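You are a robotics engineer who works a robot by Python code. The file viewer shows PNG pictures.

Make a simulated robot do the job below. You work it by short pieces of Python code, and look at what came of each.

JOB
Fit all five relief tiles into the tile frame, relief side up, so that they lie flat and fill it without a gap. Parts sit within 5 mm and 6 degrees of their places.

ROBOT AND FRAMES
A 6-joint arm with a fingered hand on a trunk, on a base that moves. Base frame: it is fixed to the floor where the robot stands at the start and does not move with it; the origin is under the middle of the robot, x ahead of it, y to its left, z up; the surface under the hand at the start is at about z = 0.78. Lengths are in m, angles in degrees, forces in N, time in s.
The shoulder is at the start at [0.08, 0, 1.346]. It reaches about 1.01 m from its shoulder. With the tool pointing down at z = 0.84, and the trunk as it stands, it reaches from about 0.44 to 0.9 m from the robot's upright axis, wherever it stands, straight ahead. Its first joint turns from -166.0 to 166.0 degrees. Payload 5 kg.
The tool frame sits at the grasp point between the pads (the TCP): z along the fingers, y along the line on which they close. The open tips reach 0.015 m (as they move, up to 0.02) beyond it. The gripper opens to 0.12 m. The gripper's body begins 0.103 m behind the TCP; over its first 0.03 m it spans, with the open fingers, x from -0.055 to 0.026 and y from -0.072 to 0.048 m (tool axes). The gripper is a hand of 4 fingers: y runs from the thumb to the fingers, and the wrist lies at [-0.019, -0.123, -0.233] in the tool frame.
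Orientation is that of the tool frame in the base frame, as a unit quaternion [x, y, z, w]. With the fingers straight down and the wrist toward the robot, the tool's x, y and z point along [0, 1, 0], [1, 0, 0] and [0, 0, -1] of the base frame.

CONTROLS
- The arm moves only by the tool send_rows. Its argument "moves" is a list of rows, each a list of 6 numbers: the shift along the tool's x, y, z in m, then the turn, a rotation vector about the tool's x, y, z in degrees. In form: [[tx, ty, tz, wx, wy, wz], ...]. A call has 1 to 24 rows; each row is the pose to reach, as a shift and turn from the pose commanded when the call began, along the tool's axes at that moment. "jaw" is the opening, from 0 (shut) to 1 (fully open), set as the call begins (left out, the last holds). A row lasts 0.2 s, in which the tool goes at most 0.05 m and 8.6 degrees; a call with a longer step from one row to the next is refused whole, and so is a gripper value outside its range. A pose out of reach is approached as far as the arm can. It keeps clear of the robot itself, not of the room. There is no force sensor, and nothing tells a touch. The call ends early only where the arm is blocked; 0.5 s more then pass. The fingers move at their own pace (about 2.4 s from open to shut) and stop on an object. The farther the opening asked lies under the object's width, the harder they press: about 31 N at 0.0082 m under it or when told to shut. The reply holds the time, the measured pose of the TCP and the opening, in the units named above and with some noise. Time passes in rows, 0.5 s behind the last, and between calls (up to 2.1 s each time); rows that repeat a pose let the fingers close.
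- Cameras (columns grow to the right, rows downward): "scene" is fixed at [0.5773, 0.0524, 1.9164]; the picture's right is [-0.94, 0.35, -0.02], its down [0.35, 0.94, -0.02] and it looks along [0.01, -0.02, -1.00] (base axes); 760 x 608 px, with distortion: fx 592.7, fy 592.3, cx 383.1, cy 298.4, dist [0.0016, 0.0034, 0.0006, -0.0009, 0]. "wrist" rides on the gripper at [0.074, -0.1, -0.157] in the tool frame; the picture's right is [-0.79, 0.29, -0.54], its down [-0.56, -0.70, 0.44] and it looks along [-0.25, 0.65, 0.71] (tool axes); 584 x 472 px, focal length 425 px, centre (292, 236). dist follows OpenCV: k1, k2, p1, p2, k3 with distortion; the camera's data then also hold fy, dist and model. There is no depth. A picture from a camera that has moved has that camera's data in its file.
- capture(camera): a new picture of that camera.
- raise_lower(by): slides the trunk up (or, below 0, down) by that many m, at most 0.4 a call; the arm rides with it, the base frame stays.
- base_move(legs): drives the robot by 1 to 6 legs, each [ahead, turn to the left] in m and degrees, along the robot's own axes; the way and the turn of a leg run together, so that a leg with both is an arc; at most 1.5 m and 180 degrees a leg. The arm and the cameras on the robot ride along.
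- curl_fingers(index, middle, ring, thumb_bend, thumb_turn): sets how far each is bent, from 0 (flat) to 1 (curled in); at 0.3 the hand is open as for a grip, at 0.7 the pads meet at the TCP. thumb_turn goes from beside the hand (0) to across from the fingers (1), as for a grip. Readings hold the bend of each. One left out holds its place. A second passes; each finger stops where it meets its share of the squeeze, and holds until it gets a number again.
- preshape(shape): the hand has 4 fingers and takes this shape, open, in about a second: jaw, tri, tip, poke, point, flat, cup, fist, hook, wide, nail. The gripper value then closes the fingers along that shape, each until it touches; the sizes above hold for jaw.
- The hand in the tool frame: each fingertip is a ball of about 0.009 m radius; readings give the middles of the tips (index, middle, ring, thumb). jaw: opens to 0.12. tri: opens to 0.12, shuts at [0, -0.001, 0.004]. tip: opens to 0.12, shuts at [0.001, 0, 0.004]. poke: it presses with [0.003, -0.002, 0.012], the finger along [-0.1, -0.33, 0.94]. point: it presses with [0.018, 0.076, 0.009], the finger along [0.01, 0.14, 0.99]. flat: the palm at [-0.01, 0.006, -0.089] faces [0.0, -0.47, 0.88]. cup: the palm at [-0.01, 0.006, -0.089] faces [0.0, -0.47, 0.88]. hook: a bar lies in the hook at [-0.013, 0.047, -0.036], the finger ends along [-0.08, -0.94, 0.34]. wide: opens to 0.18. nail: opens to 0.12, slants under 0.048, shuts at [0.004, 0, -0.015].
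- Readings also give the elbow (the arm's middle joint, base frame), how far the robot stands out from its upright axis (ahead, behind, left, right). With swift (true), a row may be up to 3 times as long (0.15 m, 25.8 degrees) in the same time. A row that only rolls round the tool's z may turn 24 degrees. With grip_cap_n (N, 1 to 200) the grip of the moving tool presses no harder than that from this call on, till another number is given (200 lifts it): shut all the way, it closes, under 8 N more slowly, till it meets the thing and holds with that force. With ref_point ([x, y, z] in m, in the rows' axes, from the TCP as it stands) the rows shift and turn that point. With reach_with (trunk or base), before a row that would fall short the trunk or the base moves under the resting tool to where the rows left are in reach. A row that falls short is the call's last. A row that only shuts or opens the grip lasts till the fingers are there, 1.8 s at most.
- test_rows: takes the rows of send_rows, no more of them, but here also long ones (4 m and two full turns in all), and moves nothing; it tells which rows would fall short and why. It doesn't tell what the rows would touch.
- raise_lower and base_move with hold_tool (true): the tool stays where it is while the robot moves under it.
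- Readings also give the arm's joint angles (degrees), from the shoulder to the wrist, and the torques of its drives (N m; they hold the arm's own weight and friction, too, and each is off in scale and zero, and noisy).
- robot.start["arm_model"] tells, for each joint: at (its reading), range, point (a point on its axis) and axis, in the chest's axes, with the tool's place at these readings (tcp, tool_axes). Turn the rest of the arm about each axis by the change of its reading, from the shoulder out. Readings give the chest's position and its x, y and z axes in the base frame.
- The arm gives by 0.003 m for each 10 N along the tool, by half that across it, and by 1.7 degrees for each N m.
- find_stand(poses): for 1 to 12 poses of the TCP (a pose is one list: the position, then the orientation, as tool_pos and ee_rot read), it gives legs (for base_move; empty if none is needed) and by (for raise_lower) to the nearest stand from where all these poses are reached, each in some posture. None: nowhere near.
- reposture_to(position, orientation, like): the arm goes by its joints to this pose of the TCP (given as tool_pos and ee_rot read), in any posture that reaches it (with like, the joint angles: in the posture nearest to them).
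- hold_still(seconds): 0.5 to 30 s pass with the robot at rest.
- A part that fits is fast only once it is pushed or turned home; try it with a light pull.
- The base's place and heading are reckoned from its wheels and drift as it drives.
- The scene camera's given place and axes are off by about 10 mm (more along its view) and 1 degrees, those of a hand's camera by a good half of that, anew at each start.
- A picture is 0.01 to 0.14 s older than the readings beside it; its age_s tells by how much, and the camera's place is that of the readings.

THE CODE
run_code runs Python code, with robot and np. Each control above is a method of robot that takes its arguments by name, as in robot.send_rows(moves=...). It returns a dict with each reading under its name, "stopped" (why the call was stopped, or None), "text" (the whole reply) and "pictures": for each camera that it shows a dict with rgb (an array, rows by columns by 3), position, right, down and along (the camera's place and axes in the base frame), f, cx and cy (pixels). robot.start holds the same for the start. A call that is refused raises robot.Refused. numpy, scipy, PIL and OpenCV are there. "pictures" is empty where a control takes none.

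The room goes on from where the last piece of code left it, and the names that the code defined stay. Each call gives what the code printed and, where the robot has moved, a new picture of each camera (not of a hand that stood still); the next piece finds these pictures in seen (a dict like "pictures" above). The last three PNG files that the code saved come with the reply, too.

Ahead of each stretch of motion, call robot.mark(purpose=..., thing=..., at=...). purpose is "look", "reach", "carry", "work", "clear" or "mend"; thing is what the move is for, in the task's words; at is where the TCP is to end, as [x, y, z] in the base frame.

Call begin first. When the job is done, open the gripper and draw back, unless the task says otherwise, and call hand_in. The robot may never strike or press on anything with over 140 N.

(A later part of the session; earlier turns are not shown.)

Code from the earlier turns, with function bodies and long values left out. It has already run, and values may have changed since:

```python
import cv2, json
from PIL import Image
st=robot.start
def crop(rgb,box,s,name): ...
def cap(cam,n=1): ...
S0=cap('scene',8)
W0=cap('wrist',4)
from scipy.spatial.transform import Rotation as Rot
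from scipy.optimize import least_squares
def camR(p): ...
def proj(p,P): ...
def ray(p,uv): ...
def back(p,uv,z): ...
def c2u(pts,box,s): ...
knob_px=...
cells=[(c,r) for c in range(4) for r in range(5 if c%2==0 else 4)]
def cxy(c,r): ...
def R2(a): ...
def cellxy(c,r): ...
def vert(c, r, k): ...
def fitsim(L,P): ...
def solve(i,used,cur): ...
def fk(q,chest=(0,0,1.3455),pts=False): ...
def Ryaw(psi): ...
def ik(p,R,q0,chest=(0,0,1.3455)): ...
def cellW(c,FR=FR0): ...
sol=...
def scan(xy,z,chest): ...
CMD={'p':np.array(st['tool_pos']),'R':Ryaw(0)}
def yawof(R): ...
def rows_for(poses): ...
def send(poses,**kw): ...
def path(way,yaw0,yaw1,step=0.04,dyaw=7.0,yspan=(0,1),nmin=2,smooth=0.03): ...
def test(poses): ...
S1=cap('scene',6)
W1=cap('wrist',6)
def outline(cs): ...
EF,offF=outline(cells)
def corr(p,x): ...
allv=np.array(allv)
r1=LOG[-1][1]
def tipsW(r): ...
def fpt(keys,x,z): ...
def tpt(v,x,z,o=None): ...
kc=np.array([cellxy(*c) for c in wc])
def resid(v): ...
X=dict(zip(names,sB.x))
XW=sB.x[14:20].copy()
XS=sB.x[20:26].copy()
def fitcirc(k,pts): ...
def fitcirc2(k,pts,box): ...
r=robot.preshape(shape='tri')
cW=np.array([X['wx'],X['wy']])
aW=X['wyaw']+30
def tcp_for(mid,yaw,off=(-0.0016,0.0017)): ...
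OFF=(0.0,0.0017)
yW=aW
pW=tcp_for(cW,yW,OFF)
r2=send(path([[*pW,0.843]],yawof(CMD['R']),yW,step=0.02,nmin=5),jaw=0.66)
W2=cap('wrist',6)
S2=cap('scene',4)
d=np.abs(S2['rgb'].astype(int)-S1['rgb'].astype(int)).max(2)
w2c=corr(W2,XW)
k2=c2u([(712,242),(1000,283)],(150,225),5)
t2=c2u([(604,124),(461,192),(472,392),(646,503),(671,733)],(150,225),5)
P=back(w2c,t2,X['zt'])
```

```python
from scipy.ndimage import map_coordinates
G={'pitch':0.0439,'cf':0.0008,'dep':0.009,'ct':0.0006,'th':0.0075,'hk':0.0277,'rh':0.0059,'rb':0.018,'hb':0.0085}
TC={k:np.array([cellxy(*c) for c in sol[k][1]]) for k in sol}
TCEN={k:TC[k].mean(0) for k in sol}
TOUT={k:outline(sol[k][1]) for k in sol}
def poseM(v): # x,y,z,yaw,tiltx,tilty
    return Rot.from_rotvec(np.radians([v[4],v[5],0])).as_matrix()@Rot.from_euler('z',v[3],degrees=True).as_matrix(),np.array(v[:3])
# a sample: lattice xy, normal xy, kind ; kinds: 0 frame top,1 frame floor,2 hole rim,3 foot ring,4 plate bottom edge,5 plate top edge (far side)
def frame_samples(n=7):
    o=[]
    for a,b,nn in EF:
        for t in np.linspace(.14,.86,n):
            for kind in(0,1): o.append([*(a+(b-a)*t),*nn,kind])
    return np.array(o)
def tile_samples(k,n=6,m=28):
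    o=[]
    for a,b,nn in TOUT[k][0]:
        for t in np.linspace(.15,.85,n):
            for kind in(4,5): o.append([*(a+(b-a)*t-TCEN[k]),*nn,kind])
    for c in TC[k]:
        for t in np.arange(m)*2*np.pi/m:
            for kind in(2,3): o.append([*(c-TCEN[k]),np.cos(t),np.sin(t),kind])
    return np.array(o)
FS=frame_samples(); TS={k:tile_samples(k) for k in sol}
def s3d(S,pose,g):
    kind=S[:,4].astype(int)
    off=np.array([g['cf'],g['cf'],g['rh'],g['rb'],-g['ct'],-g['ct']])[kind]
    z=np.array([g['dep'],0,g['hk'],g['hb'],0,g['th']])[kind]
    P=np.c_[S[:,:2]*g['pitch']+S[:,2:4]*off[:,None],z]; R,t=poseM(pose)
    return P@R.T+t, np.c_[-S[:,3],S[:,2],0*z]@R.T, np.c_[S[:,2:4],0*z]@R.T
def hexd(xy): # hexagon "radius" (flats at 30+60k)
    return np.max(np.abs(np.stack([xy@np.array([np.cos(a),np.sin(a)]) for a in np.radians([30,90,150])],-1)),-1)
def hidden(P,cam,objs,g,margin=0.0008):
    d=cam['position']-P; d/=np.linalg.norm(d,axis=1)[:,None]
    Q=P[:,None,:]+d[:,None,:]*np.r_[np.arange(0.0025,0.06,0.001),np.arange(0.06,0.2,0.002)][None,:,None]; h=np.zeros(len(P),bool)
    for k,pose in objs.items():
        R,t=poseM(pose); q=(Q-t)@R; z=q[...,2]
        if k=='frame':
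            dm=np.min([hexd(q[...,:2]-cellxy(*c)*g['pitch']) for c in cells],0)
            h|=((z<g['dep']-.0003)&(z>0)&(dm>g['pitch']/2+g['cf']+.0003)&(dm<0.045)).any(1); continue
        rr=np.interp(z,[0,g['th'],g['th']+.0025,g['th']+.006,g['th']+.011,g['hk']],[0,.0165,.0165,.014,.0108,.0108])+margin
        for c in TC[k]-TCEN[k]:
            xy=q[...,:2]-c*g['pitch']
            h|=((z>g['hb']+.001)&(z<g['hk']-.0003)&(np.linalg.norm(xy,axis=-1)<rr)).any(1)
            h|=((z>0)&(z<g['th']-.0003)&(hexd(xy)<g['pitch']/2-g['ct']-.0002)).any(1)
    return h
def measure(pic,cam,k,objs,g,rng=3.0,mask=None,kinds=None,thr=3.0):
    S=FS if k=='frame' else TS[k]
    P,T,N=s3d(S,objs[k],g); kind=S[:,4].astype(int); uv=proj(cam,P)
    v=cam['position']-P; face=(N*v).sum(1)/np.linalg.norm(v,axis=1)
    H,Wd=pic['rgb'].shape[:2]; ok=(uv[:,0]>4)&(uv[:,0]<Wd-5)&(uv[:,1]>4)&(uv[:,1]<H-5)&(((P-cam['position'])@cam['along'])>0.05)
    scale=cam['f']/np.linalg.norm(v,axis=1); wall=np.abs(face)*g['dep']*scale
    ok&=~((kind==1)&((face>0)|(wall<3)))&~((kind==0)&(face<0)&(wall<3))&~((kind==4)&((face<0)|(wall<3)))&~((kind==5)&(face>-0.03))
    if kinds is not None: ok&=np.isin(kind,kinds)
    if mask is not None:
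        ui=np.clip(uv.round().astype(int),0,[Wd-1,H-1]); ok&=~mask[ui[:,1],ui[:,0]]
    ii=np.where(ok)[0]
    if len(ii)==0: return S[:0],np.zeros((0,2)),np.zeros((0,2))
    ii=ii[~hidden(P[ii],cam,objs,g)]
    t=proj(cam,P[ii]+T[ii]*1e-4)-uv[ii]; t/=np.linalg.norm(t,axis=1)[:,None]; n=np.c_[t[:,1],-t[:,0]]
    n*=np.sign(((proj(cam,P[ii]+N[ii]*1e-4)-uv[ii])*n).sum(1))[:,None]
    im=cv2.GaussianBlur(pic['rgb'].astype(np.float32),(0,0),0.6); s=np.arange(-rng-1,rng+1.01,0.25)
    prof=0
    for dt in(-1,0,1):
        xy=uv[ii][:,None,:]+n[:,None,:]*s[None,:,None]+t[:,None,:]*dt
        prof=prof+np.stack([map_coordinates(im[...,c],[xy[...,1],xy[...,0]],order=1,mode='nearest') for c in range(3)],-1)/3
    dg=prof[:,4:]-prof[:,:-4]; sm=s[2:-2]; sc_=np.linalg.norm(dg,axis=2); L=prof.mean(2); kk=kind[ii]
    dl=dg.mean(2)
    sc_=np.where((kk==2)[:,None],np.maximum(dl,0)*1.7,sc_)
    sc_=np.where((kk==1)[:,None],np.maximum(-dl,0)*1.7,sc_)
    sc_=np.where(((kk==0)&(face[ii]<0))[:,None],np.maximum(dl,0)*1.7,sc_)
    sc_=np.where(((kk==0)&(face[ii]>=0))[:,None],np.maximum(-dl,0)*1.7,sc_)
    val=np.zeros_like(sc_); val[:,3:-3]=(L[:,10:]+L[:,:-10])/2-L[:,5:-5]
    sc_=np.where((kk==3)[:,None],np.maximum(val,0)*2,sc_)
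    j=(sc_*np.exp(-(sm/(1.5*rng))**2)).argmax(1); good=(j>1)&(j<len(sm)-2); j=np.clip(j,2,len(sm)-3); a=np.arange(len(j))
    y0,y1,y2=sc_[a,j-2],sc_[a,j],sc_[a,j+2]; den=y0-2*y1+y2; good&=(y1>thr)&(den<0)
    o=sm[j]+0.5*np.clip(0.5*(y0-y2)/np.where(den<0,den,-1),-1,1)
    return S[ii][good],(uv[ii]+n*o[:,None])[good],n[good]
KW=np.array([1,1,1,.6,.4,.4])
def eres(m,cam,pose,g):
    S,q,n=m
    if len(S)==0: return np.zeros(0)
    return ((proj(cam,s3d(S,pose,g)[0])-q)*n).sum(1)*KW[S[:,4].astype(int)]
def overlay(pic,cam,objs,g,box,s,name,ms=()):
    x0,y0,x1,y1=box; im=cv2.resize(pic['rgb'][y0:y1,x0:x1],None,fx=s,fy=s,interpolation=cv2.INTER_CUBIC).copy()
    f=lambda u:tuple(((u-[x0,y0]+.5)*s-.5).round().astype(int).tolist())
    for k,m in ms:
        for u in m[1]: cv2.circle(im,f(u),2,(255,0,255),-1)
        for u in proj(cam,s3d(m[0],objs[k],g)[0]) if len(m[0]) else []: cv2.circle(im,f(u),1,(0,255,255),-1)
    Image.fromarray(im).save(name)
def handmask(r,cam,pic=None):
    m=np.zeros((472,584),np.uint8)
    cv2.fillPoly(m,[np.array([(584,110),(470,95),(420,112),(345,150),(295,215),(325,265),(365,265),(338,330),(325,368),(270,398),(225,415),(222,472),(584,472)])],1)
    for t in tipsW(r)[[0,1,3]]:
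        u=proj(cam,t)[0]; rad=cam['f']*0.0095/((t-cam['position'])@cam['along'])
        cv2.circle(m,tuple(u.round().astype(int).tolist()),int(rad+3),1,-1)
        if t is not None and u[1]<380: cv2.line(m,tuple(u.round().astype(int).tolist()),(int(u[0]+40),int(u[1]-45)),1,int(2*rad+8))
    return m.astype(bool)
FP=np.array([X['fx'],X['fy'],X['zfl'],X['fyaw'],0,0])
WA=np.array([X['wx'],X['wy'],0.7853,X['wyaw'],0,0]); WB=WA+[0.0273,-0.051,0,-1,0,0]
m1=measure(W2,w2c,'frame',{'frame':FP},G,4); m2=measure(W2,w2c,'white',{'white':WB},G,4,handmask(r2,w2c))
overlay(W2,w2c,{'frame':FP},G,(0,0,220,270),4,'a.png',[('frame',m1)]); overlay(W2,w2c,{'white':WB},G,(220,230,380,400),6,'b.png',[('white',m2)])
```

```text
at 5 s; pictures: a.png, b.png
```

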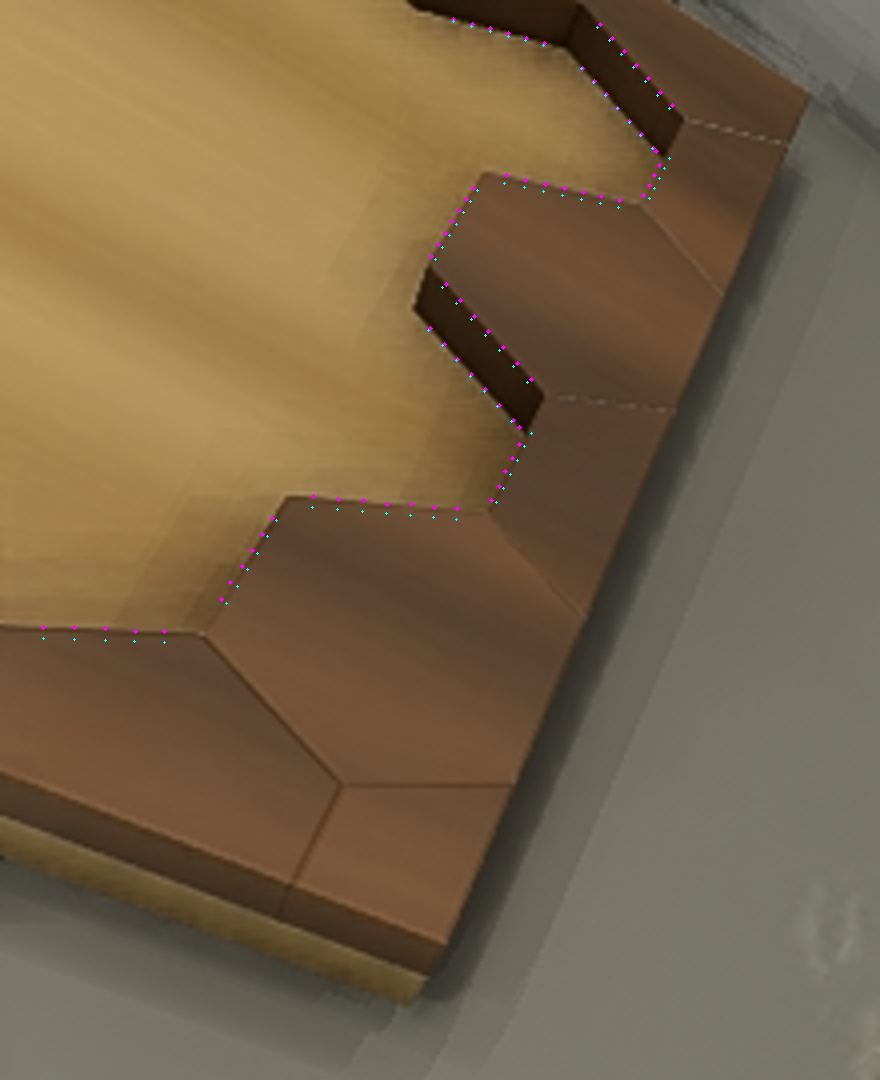

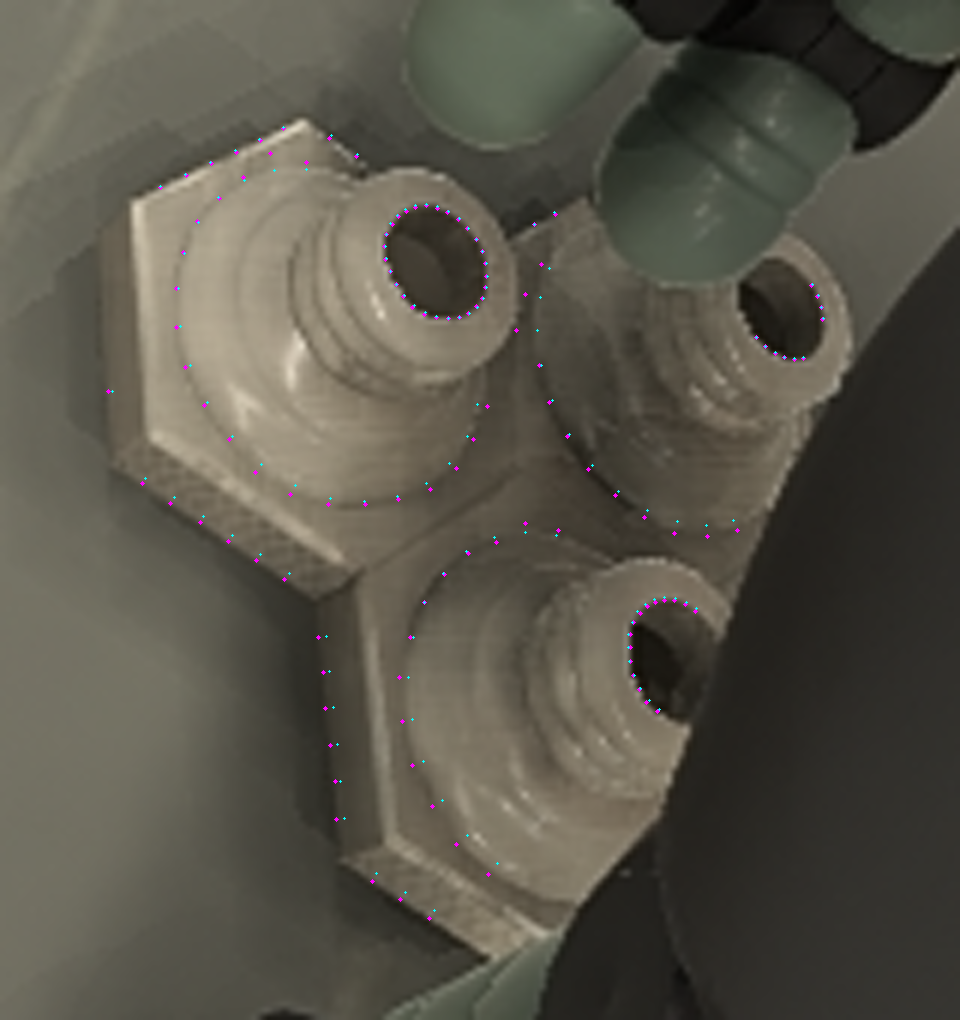

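```python
VIEWS=[dict(pic=S0,objs={'frame':'F','white':None},w=False,n=np.zeros(6)),
       dict(pic=S1,objs={'frame':'F','white':'WA'},w=False,n=np.zeros(6)),
       dict(pic=W0,objs={'frame':'F'},w=True,r=st,n=np.zeros(6),tips=[(317.3,216.2),(346.7,238.8)]),
       dict(pic=W1,objs={'frame':'F','white':'WA'},w=True,r=r1,n=np.zeros(6),tips=[(309.8,235.1),(341.1,256.8)]),
       dict(pic=W2,objs={'frame':'F','white':'WB'},w=True,r=r2,n=np.zeros(6),tips=c2u([(765,72),(925,185)],(150,225),5))]
POSE={'F':FP.copy(),'WA':WA.copy(),'WB':WB.copy()}
sC=corr(S0,XS)
for k in('red','yellow','green','blue'):
    P=back(sC,knob_px[k],0.813)[:,:2]; Lk=TC[k]-TCEN[k]
    s=least_squares(lambda x:(Lk@R2(x[2]).T*0.0439+x[:2]-P).ravel(),[*P.mean(0),FP[3]-sol[k][0]])
    POSE[k]=np.array([s.x[0],s.x[1],0.7853,s.x[2],0,0]); print(k,s.x,np.abs(s.fun).max())
VIEWS[0]['objs']={k:k for k in('red','yellow','green','blue')}
GK=list(G)
def vcam(v,xw=None,xs=None,n=None):
    xw=XW if xw is None else xw; xs=XS if xs is None else xs; n=v['n'] if n is None else n
    return corr(corr(v['pic'],xw),n) if v['w'] else corr(v['pic'],xs)
def vmeas(v,rng):
    cam=vcam(v); objs={k:POSE[p] for k,p in v['objs'].items()}
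    mask=handmask(v['r'],cam) if v['w'] else v.get('mask')
    v['m']={k:measure(v['pic'],cam,k,objs,G,rng if v['w'] else min(rng,2),mask,kinds=None if v['w'] else(0,2)) for k in objs}
def BA(its=(4,2.5,1.5),verbose=True):
    global XW,XS,ZT
    pk=[p for p in POSE if any(p in v['objs'].values() for v in VIEWS)]; wv=[v for v in VIEWS if v['w']]
    for rng in its:
        for v in VIEWS: vmeas(v,rng)
        x0=np.r_[XW,XS,[G[k] for k in GK],ZT,POSE['F'][2],np.concatenate([POSE[p][[0,1,3]] for p in pk]),np.concatenate([v['n'] for v in wv])]
        def unpack(x):
            g=dict(zip(GK,x[12:21])); ps={}
            for i,p in enumerate(pk):
                a=x[23+3*i:26+3*i]; ps[p]=np.array([a[0],a[1],x[22] if p[0] in 'Fi' else x[21],a[2],0,0])
            return g,ps,x[23+3*len(pk):].reshape(-1,6)
        def f(x,split=False):
            g,ps,ns=unpack(x); R=[]; i=0
            for v in VIEWS:
                cam=vcam(v,x[:6],x[6:12],ns[i] if v['w'] else None); i+=v['w']
                for k,m in v['m'].items():
                    e=eres(m,cam,ps[v['objs'][k]],g)/0.3; R.append(np.sign(e)*np.sqrt(np.log1p(e*e))*0.6)
                if 'tips' in v: R.append((proj(corr(v['pic'],x[:6]),tipsW(v['r'])[:2])-v['tips']).ravel()/1.2)
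            R.append((proj(corr(S0,x[6:12]),tipsW(r1)[[0,3]])-c2u([(234,325),(740,297)],(305,0),8)).ravel()/0.8)
            R.append(np.r_[x[:3]/.004,x[3:6]/.4,x[6:9]/[.007,.007,.012],x[9:12]/.7,(ns/[.0004,.0004,.0004,.06,.06,.06]).ravel(),(x[21]-.78)/.01,(g['th']-.0075)/.002,(g['hk']-g['hb']-.0192)/.003])
            return R if split else np.concatenate(R)
        s=least_squares(f,x0,x_scale='jac',max_nfev=25); x=s.x
        XW,XS,ZT=x[:6].copy(),x[6:12].copy(),x[21]; g,ps,ns=unpack(x); G.update(g); POSE.update(ps)
        for v,n in zip(wv,ns): v['n']=n.copy()
    sd=np.sqrt(np.diag(np.linalg.pinv(s.jac.T@s.jac)))
    if verbose:
        print('XW',XW.round(4),sd[:6].round(4)); print('XS',XS.round(4)); print({k:round(float(v)*1e3,2) for k,v in G.items()},(sd[12:21]*1e3).round(2))
        print('table',round(ZT,4),sd[21].round(4))
        for p in pk: print(p,POSE[p].round(4))
        for v in VIEWS: print({k:(len(m[0]),round(float(np.median(np.abs(eres(m,vcam(v),POSE[v['objs'][k]],G)))),2)) for k,m in v['m'].items() if len(m[0])},(v['n']*[1e3,1e3,1e3,1,1,1]).round(2))
ZT=0.785
import time; t=time.time(); BA(); print(time.time()-t)
v=VIEWS[3]; overlay(W1,vcam(v),{k:POSE[p] for k,p in v['objs'].items()},G,(0,0,290,460),3,'a.png',list(v['m'].items()))
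```

```text
red [ 0.60854603  0.08033277 58.59132208] 0.0005518370340803491
yellow [ 0.78228273  0.09902327 53.23835411] 0.00023995052583702936
green [   0.66313605    0.26193056 -180.05177411] 0.0004750196121598438
blue [ 0.8491247   0.263126   77.94437987] 0.0004992021976321093
XW [-6.000e-04  2.300e-03  1.700e-03 -2.904e-01 -3.079e-01 -6.021e-01] [0.0007 0.0008 0.0015 0.1674 0.1665 0.2223]
XS [ 3.000e-04  4.200e-03  3.500e-03  1.840e-01  1.567e-01 -5.524e-01]
{'pitch': 43.88, 'cf': 0.6, 'dep': 9.62, 'ct': 0.71, 'th': 8.0, 'hk': 28.51, 'rh': 5.72, 'rb': 18.01, 'hb': 8.79} [0.15 0.1  0.11 0.19 0.94 0.5  0.03 0.1  0.53]
table 0.7853 0.0016
F [ 0.6612 -0.3021  0.7932 -7.2176  0.      0.    ]
WA [  0.4644  -0.4047   0.7853 -50.5776   0.       0.    ]
WB [  0.4901  -0.4553   0.7853 -51.8704   0.       0.    ]
red [ 0.6065  0.082   0.7853 58.7394  0.      0.    ]
yellow [ 0.7796  0.1015  0.7853 54.1471  0.      0.    ]
green [   0.6601    0.2633    0.7853 -180.2123    0.        0.    ]
blue [ 0.8457  0.2649  0.7853 78.1685  0.      0.    ]
{'red': (76, 0.11), 'yellow': (84, 0.18), 'green': (112, 0.18), 'blue': (112, 0.11)} [0. 0. 0. 0. 0. 0.]
{'frame': (89, 0.23), 'white': (112, 0.17)} [0. 0. 0. 0. 0. 0.]
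{'frame': (10, 0.09)} [ 0.01 -0.   -0.02 -0.    0.    0.01]
{'frame': (117, 0.06), 'white': (238, 0.12)} [ 0.19 -0.34  0.1   0.01  0.01 -0.01]
{'frame': (75, 0.08), 'white': (129, 0.12)} [ 0.15  0.4  -0.04 -0.02  0.01 -0.01]
18.209161281585693
at 5 s; pictures: a.png
```

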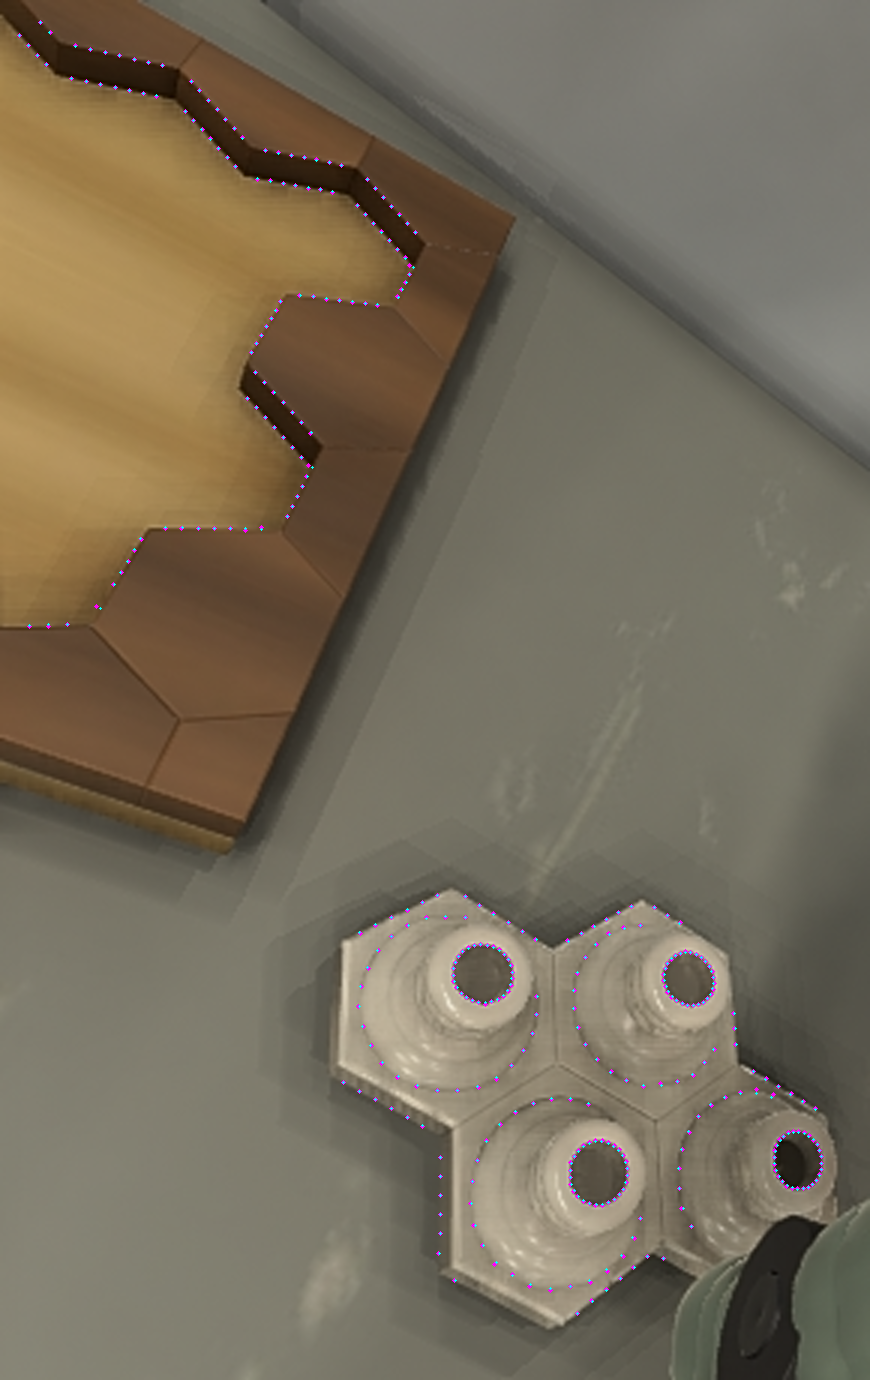

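```python
def knobs(k,pose):
    R,t=poseM(pose); return np.c_[(TC[k]-TCEN[k])*G['pitch'],np.full(len(TC[k]),G['hk'])]@R.T+t
def grip_pose(k,pose,i_f,i_t):
    K=knobs(k,pose); d=K[i_f]-K[i_t]; yaw=np.degrees(np.arctan2(d[1],d[0]))
    return tcp_for((K[i_f]+K[i_t])[:2]/2,yaw,(-0.0003,0.0012)),yaw
BIAS=np.array([-0.0008,-0.0003,-0.0013])
pW,yW=grip_pose('white',POSE['WB'],1,2); print(pW,yW)
ZG=0.8135
tg=np.r_[pW,ZG]-BIAS
robot.mark(purpose='reach',thing='white relief tile',at=[float(a) for a in tg])
ps=path([[tg[0],tg[1],0.842],tg],yawof(CMD['R']),yW,step=0.016,yspan=(0,.6),smooth=0.008)
r3=send(ps); print(r3['fingertips'])
W3=cap('wrist',6)
crop(W3['rgb'],(170,215,380,450),5,'a.png')
```

```text
[ 0.48906167 -0.45458547] -21.87037198568689
t 6.9 stopped None pos [0.4892, -0.4553, 0.8138] err mm [-0.7 -1.  -1. ] rot err [0.28 0.19 0.27] open 0.0808
[[0.0111, 0.0485, 0.0051], [-0.012, 0.0489, 0.0058], [-0.0322, -0.0077, -0.0661], [-0.0002, -0.05, 0.0033]]
at 7 s; pictures: scene, wrist, a.png
```

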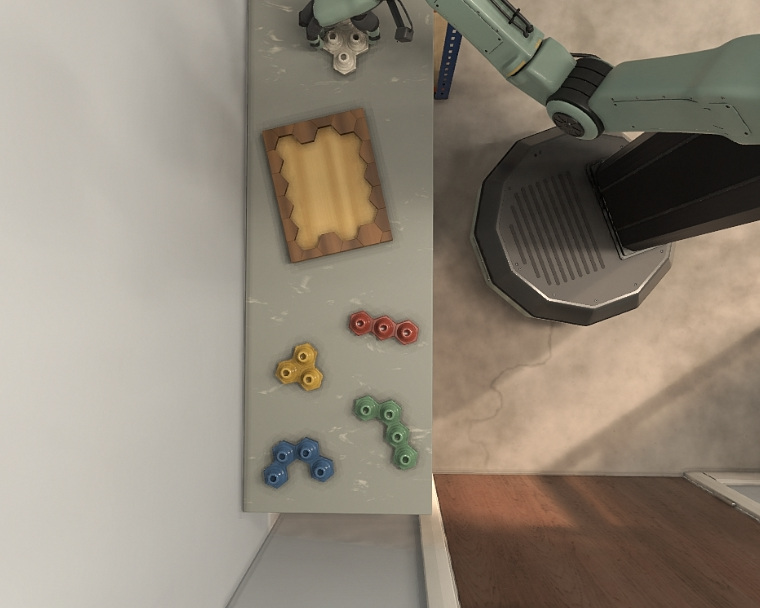

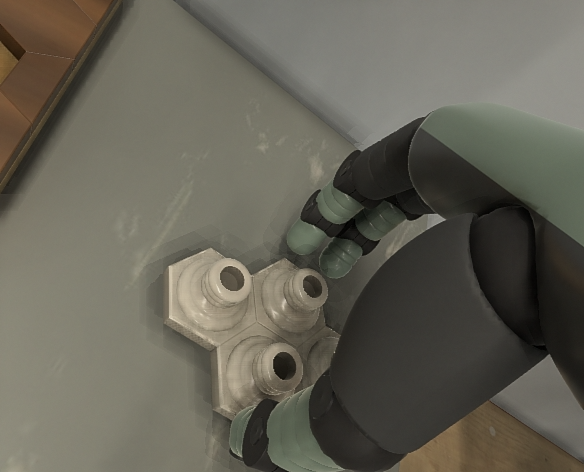

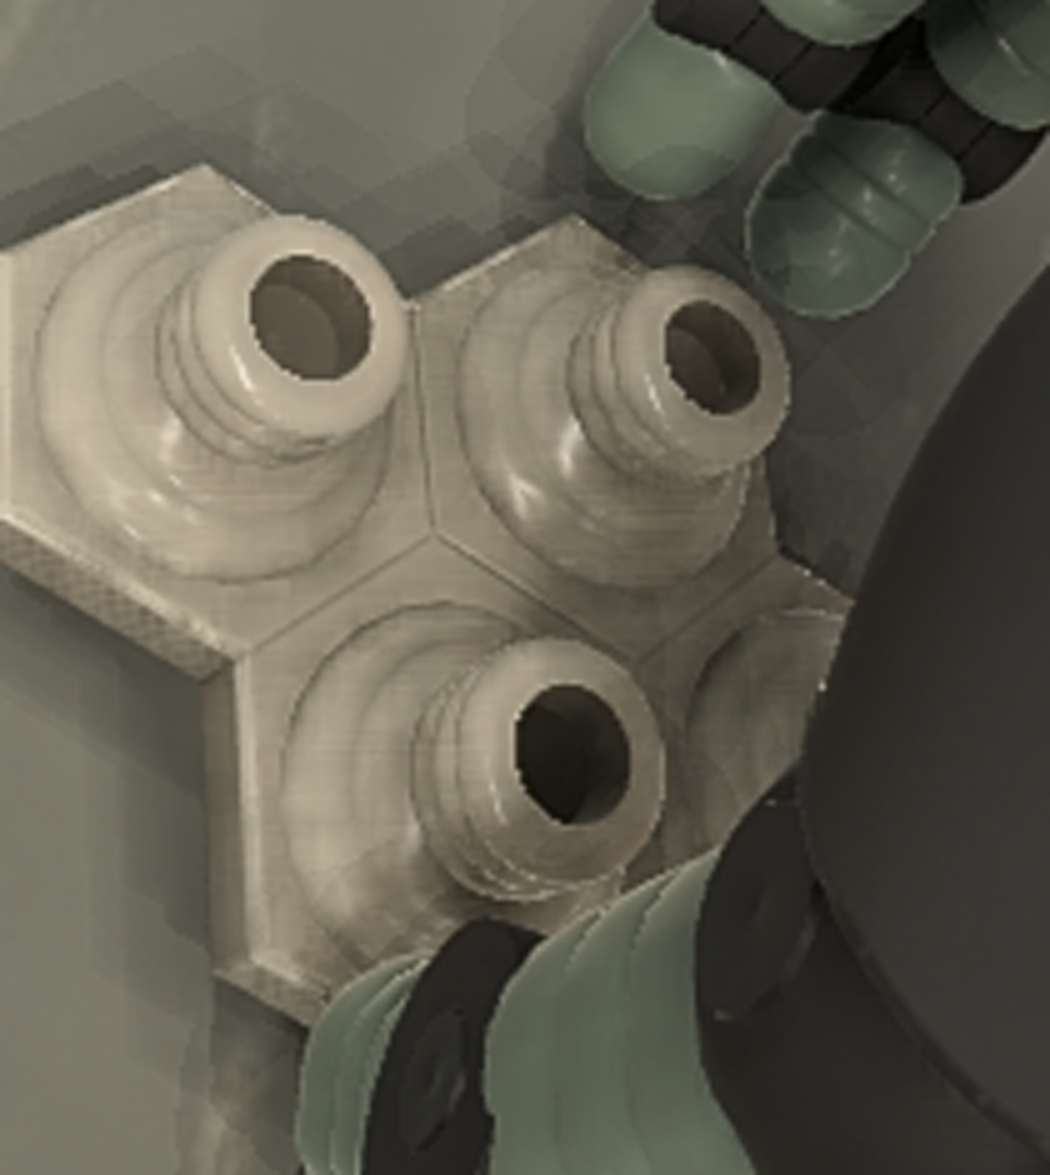

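```python
S3=cap('scene',4)
VIEWS.append(dict(pic=W3,objs={'frame':'F','white':'WB'},w=True,r=r3,n=np.zeros(6)))
VIEWS.append(dict(pic=S3,objs={'white':'WB'},w=False,n=np.zeros(6)))
mk=np.zeros((608,760),bool); mk[:30]=True; VIEWS[-1]['mask']=mk
BA((3,1.5))
def toolT(r): return Rot.from_quat(r['ee_rot']).as_matrix(),np.array(r['tool_pos'])
Rm,tm=toolT(r3); print('knobs in tool',((knobs('white',POSE['WB'])-tm)@Rm*1e3).round(1))
crop(S3['rgb'],(290,0,420,90),8,'a.png'); print(proj(vcam(VIEWS[-1]),tipsW(r3)[[0,1,3]]))
```

```text
XW [-0.0006  0.002   0.0018 -0.3577 -0.2978 -0.4833] [0.0006 0.0007 0.0015 0.1418 0.1442 0.1957]
XS [-0.0019  0.0032  0.0028  0.0984  0.225  -0.4211]
{'pitch': 43.93, 'cf': 0.62, 'dep': 9.65, 'ct': 0.68, 'th': 7.94, 'hk': 28.55, 'rh': 5.77, 'rb': 18.05, 'hb': 8.8} [0.13 0.09 0.1  0.16 0.74 0.41 0.03 0.08 0.43]
table 0.7844 0.0014
F [ 0.6615 -0.3023  0.7927 -7.3689  0.      0.    ]
WA [  0.4644  -0.4047   0.7844 -50.7506   0.       0.    ]
WB [  0.4898  -0.4556   0.7844 -52.0015   0.       0.    ]
red [ 0.6077  0.0822  0.7844 58.6091  0.      0.    ]
yellow [ 0.7811  0.1013  0.7844 54.0107  0.      0.    ]
green [   0.6618    0.2638    0.7844 -180.3834    0.        0.    ]
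blue [ 0.8477  0.2649  0.7844 78.0099  0.      0.    ]
{'red': (76, 0.12), 'yellow': (84, 0.19), 'green': (112, 0.21), 'blue': (112, 0.13)} [0. 0. 0. 0. 0. 0.]
{'frame': (88, 0.25), 'white': (112, 0.21)} [0. 0. 0. 0. 0. 0.]
{'frame': (10, 0.11)} [ 0.02 -0.04 -0.02  0.    0.    0.01]
{'frame': (117, 0.05), 'white': (239, 0.1)} [-0.03 -0.11  0.24 -0.01  0.01  0.  ]
{'frame': (75, 0.06), 'white': (131, 0.11)} [ 0.04  0.77 -0.2  -0.05 -0.01  0.02]
{'frame': (11, 0.04), 'white': (183, 0.11)} [ 0.39 -0.56  0.02  0.05  0.03 -0.04]
{'white': (84, 0.17)} [0. 0. 0. 0. 0. 0.]
knobs in tool [[ 37.9   0.9   1. ]
 [ -0.3  22.6   0.7]
 [  0.1 -21.3   1. ]
 [-38.1   0.4   0.7]]
[[318.65020228  42.86974928]
 [318.84790128  30.89304349]
 [371.07745388  37.51860762]]
at 7 s; pictures: a.png
```

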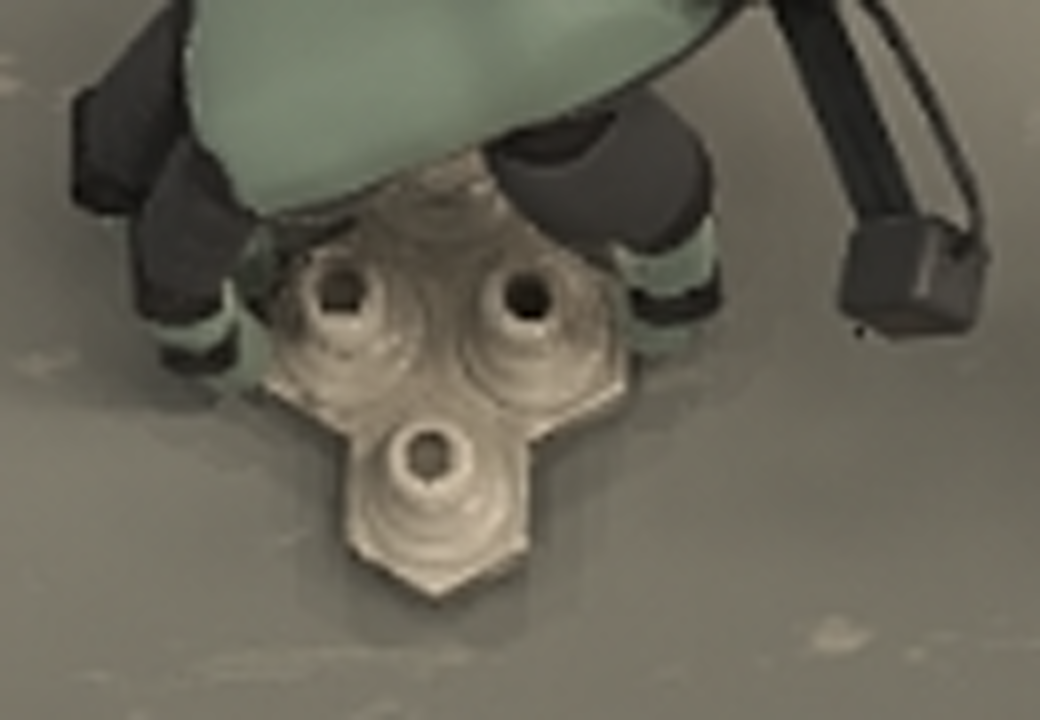

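```python
p=CMD['p']+[0,0,-0.0012]
r4=send([(p,CMD['R'])]*4,jaw=0.35,grip_cap_n=14); print(r4['fingertips'],r4['bend'])
W4=cap('wrist',6)
def fit_pose(pic,cam,k,pose0,others={},mask=None,free=(0,1,2,3,4,5),its=(5,3,1.5,1.2),prior=None,kinds=None):
    pose=np.array(pose0,float); free=list(free)
    for rng in its:
        m=measure(pic,cam,k,{**others,k:pose},G,rng,mask,kinds=kinds)
        def f(x):
            p=pose.copy(); p[free]=x; e=eres(m,cam,p,G)/0.3
            return np.r_[e,((p-pose0)/(np.array([.01,.01,.01,5,5,5]) if prior is None else prior))[free]]
        s=least_squares(f,pose[free],loss='cauchy',f_scale=max(1,rng/2),x_scale=np.array([.001,.001,.001,1,1,1])[free]); pose[free]=s.x
    return pose,m,float(np.median(np.abs(eres(m,cam,pose,G))))
c4=corr(W4,XW); p4,m4,e=fit_pose(W4,c4,'white',POSE['WB'],mask=handmask(r4,c4)); print(p4.round(4),len(m4[0]),e)
Rm,tm=toolT(r4); print('knobs in tool',((knobs('white',p4)-tm)@Rm*1e3).round(1))
overlay(W4,c4,{'white':p4},G,(150,215,380,450),4,'a.png',[('white',m4)])
```

```text
t 8.2 stopped None pos [0.4895, -0.4542, 0.8128] err mm [-0.4  0.1 -0.8] rot err [0.13 0.22 0.27] open 0.0548
[[0.011, 0.0327, 0.004], [-0.0122, 0.0375, 0.0048], [-0.033, -0.0072, -0.0709], [0.0003, -0.0393, 0.0042]] [0.54, 0.52, 0.97, 0.51, 1.0]
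[  0.4871  -0.4551   0.7835 -52.4751  -0.0559   0.2843] 160 0.12281331990083558
knobs in tool [[ 36.4  -1.2   0.9]
 [ -1.9  20.2   0.7]
 [ -1.3 -23.7   0.7]
 [-39.6  -2.3   0.6]]
at 8 s; pictures: scene, wrist, a.png
```

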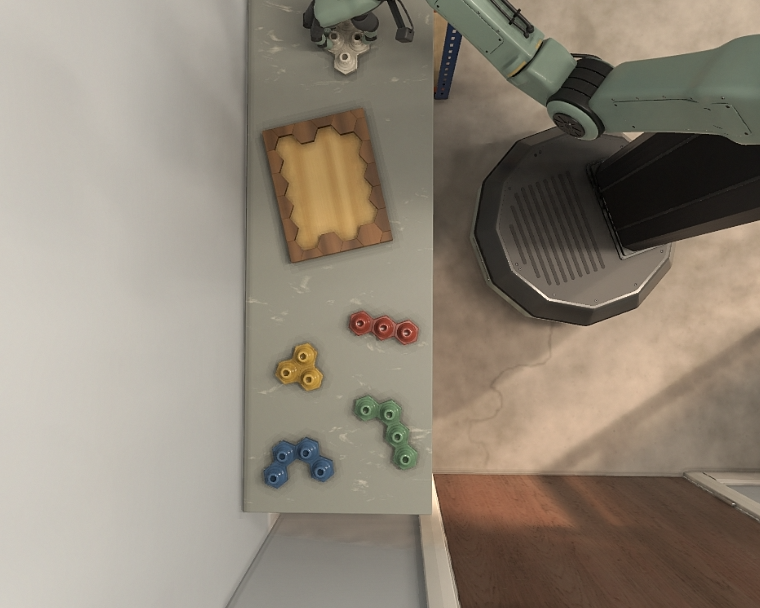

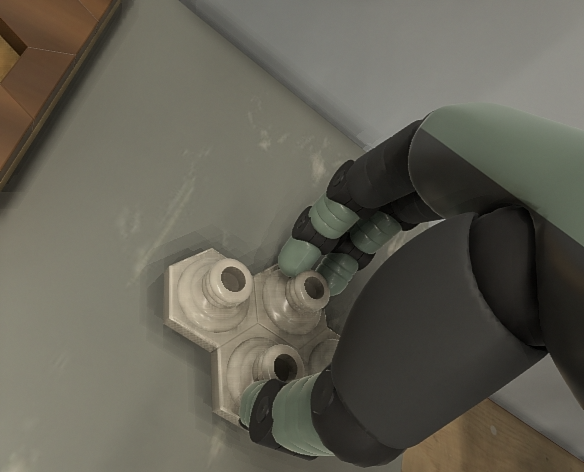

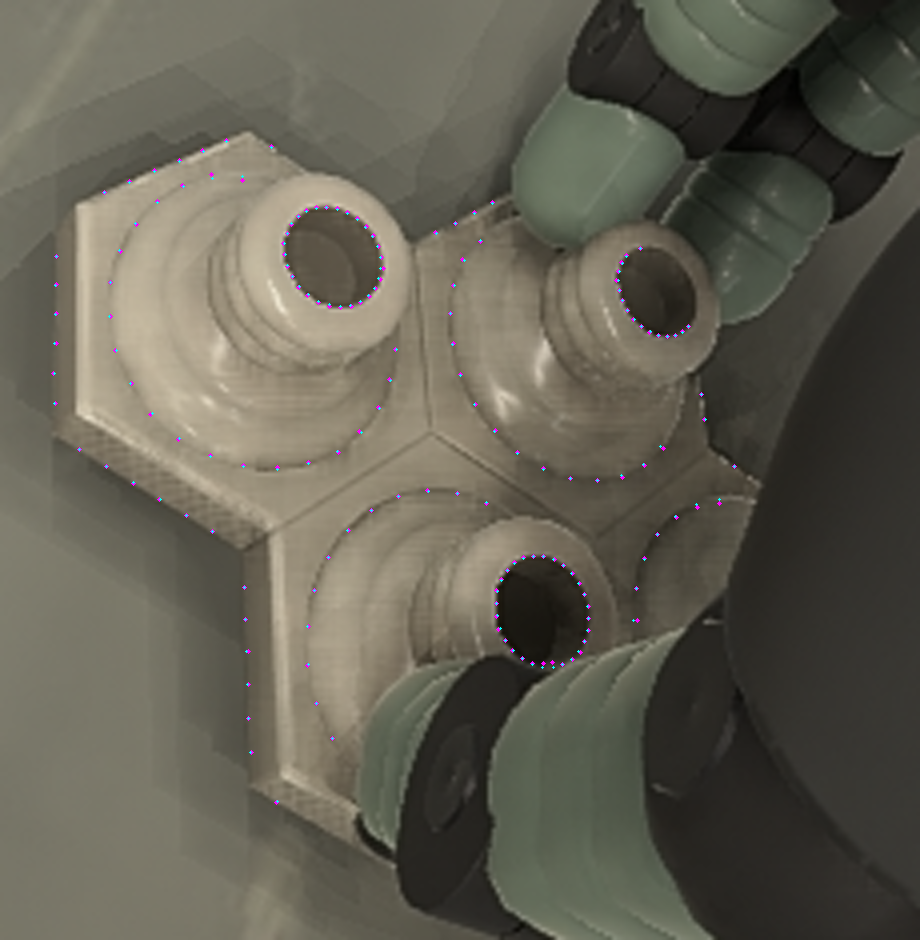

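```python
def M4(R,t):
    M=np.eye(4); M[:3,:3]=R; M[:3,3]=t; return M
def pose2M(p): return M4(*poseM(p))
def M2pose(M):
    R=M[:3,:3]; z=R[:,2]; ax=np.cross([0,0,1],z); s=np.linalg.norm(ax); rv=ax/max(s,1e-12)*np.arcsin(min(s,1))
    Rz=Rot.from_rotvec(rv).as_matrix().T@R
    return np.array([*M[:3,3],np.degrees(np.arctan2(Rz[1,0],Rz[0,0])),*np.degrees(rv[:2])])
def target(k,F=None):
    F=POSE['F'] if F is None else F
    return pose2M(F)@M4(np.eye(3),np.r_[TCEN[k]*G['pitch'],0])
def rT(r): return M4(*toolT(r))
HOLD=np.linalg.inv(rT(r4))@pose2M(p4)
Tp=target('white')@np.linalg.inv(HOLD); print(Tp[:3,3],yawof(Tp[:3,:3]))
robot.mark(purpose='carry',thing='white relief tile',at=[float(a) for a in Tp[:3,3]])
r5=send(path([CMD['p']+[0,0,0.022]],yawof(CMD['R']),yawof(CMD['R']),step=0.01)); print(r5['fingertips'],r5['bend'])
W5=cap('wrist',6); c5=corr(W5,XW)
p5,m5,e=fit_pose(W5,c5,'white',M2pose(rT(r5)@HOLD),mask=handmask(r5,c5)); print(p5.round(4),len(m5[0]),e)
Rm,tm=toolT(r5); print('knobs in tool',((knobs('white',p5)-tm)@Rm*1e3).round(1))
overlay(W5,c5,{'white':p5},G,(150,215,380,450),4,'a.png',[('white',m5)])
```

```text
[ 0.57236644 -0.25529555  0.82201517] 23.5038396745784
t 9.3 stopped None pos [0.49, -0.4557, 0.836] err mm [ 0.1 -1.4  0.4] rot err [0.13 0.22 0.27] open 0.052
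[[0.0106, 0.0316, 0.005], [-0.0116, 0.0358, 0.0058], [-0.0331, -0.004, -0.077], [0.0003, -0.0393, 0.0042]] [0.54, 0.52, 1.0, 0.52, 1.0]
[  0.4862  -0.4556   0.8063 -51.7052   0.0702   0.7831] 154 0.1440490623411892
knobs in tool [[ 36.8  -3.1   1.4]
 [ -1.2  18.7   1.4]
 [ -1.2 -25.2   1. ]
 [-39.2  -3.3   1. ]]
at 9 s; pictures: scene, wrist, a.png
```

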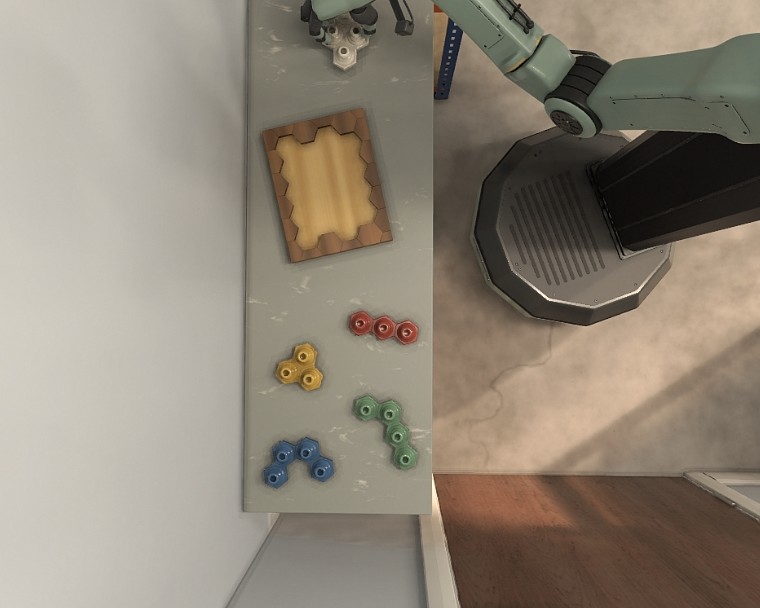

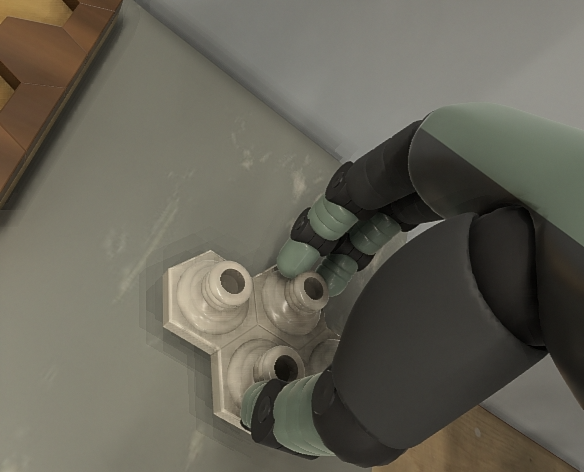

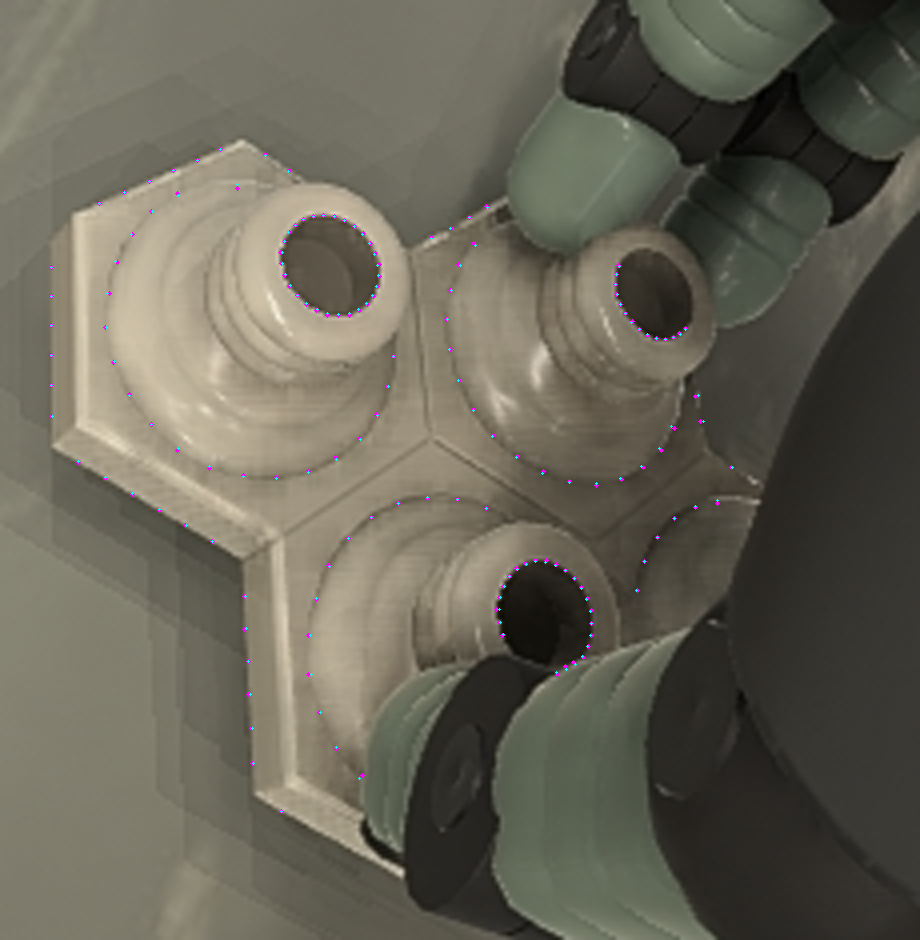

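```python
def camM(p):
    R=camR(p); U_,_,Vt=np.linalg.svd(R); return M4(U_@Vt,p['position'])
for Wp,rr in((W0,st),(W1,r1),(W2,r2),(W3,r3),(W4,r4),(W5,r5)):
    M=np.linalg.inv(rT(rr))@camM(Wp); print((M[:3,3]*1e3).round(2),np.degrees(Rot.from_matrix(M[:3,:3]).as_rotvec()).round(2), ((fk(rr['joint angles'],rr['chest position'])[:3,3]-rr['tool_pos'])*1e3).round(1))
for i in range(3):
    p=robot.capture(camera='wrist')['pictures']['wrist']; print(p['position'],p['along'])
```

```text
[  74.22  -98.98 -158.04] [-34.86  47.86 140.56] [-1.3 -0.7  0.3]
[  74.59 -100.09 -157.85] [-34.96  48.15 140.6 ] [-1.2 -0.2 -0.5]
[  75.99  -98.08 -159.95] [-35.02  47.98 140.6 ] [-0.8 -0.5  1.8]
[  76.1   -99.76 -157.75] [-35.03  48.17 140.59] [0.6 0.5 1. ]
[  74.33 -100.33 -157.01] [-34.85  48.17 140.47] [-1.3 -0.3 -0.5]
[  75.2  -101.1  -156.81] [-34.91  48.04 140.53] [-0.8  0.2  0.1]
[ 0.4243 -0.3489  0.9933] [ 0.5112 -0.4739 -0.717 ]
[ 0.4243 -0.3489  0.9933] [ 0.5112 -0.4739 -0.717 ]
[ 0.4243 -0.3489  0.9933] [ 0.5112 -0.4739 -0.717 ]
at 9 s; pictures: none, as the robot has not moved
```

```python
Ms=[np.linalg.inv(rT(rr))@camM(Wp) for Wp,rr in((W0,st),(W1,r1),(W2,r2),(W3,r3),(W4,r4),(W5,r5))]
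MOUNT=M4(Rot.from_matrix([M[:3,:3] for M in Ms]).mean().as_matrix(),[0.0744,-0.0999,-0.1574])
def cT(pic): return camM(pic)@np.linalg.inv(MOUNT)
HOLD=np.linalg.inv(cT(W5))@pose2M(p5)
Tp=target('white')@np.linalg.inv(HOLD); print(Tp[:3,3],yawof(Tp[:3,:3]))
tg=Tp[:3,3]+[0,0,0.017]-BIAS
ps=path([CMD['p']+[0.005,0.015,0.02],tg+[-0.004,-0.012,0.016],tg],yawof(CMD['R']),yawof(Tp[:3,:3]),step=0.03,dyaw=6,smooth=0.02)
r6=send(ps); print(r6['fingertips'])
def look(k,r,others={},name='a.png',hold=None):
    global HOLD
    Wp=cap('wrist',6); c=corr(Wp,XW); mk=handmask(r,c)
    pt,mt,et=fit_pose(Wp,c,k,M2pose(cT(Wp)@HOLD),mask=mk)
    pf,mf,ef=fit_pose(Wp,c,'frame',POSE['F'],others={**others,k:pt},mask=mk,prior=np.array([.002,.002,.002,.3,.15,.15]),its=(4,2.5,1.5,1.2))
    HOLD=np.linalg.inv(cT(Wp))@pose2M(pt)
    rel=M2pose(np.linalg.inv(target(k,pf))@pose2M(pt))
    print('tile',pt.round(4),len(mt[0]),round(et,2),'\nframe',pf.round(4),len(mf[0]),round(ef,2),'\ntile rel. to its place (mm,deg)',(rel*[1e3,1e3,1e3,1,1,1]).round(2))
    overlay(Wp,c,{k:pt,'frame':pf},G,(0,0,440,472),2,name,[(k,mt),('frame',mf)])
    return Wp,pt,pf,rel
W6,p6,f6,rel=look('white',r6)
```

```text
[ 0.5724374  -0.25479171  0.82186876] 22.767604322404118
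t 11.7 stopped None pos [0.574, -0.2545, 0.8404] err mm [ 0.8 -0.   0.2] rot err [-0.25  0.03  0.23] open 0.052
[[0.0106, 0.0316, 0.005], [-0.0116, 0.0358, 0.0058], [-0.034, -0.0056, -0.0778], [-0.0001, -0.0391, 0.0027]]
tile [ 0.573  -0.2569  0.8116 -7.4427 -0.1193  0.4898] 155 0.15 
frame [ 0.6612 -0.3037  0.7923 -7.3283  0.1718  0.1224] 181 0.08 
tile rel. to its place (mm,deg) [ 1.64  2.25 18.98 -0.12 -0.34  0.33]
at 12 s; pictures: scene, wrist, a.png
```

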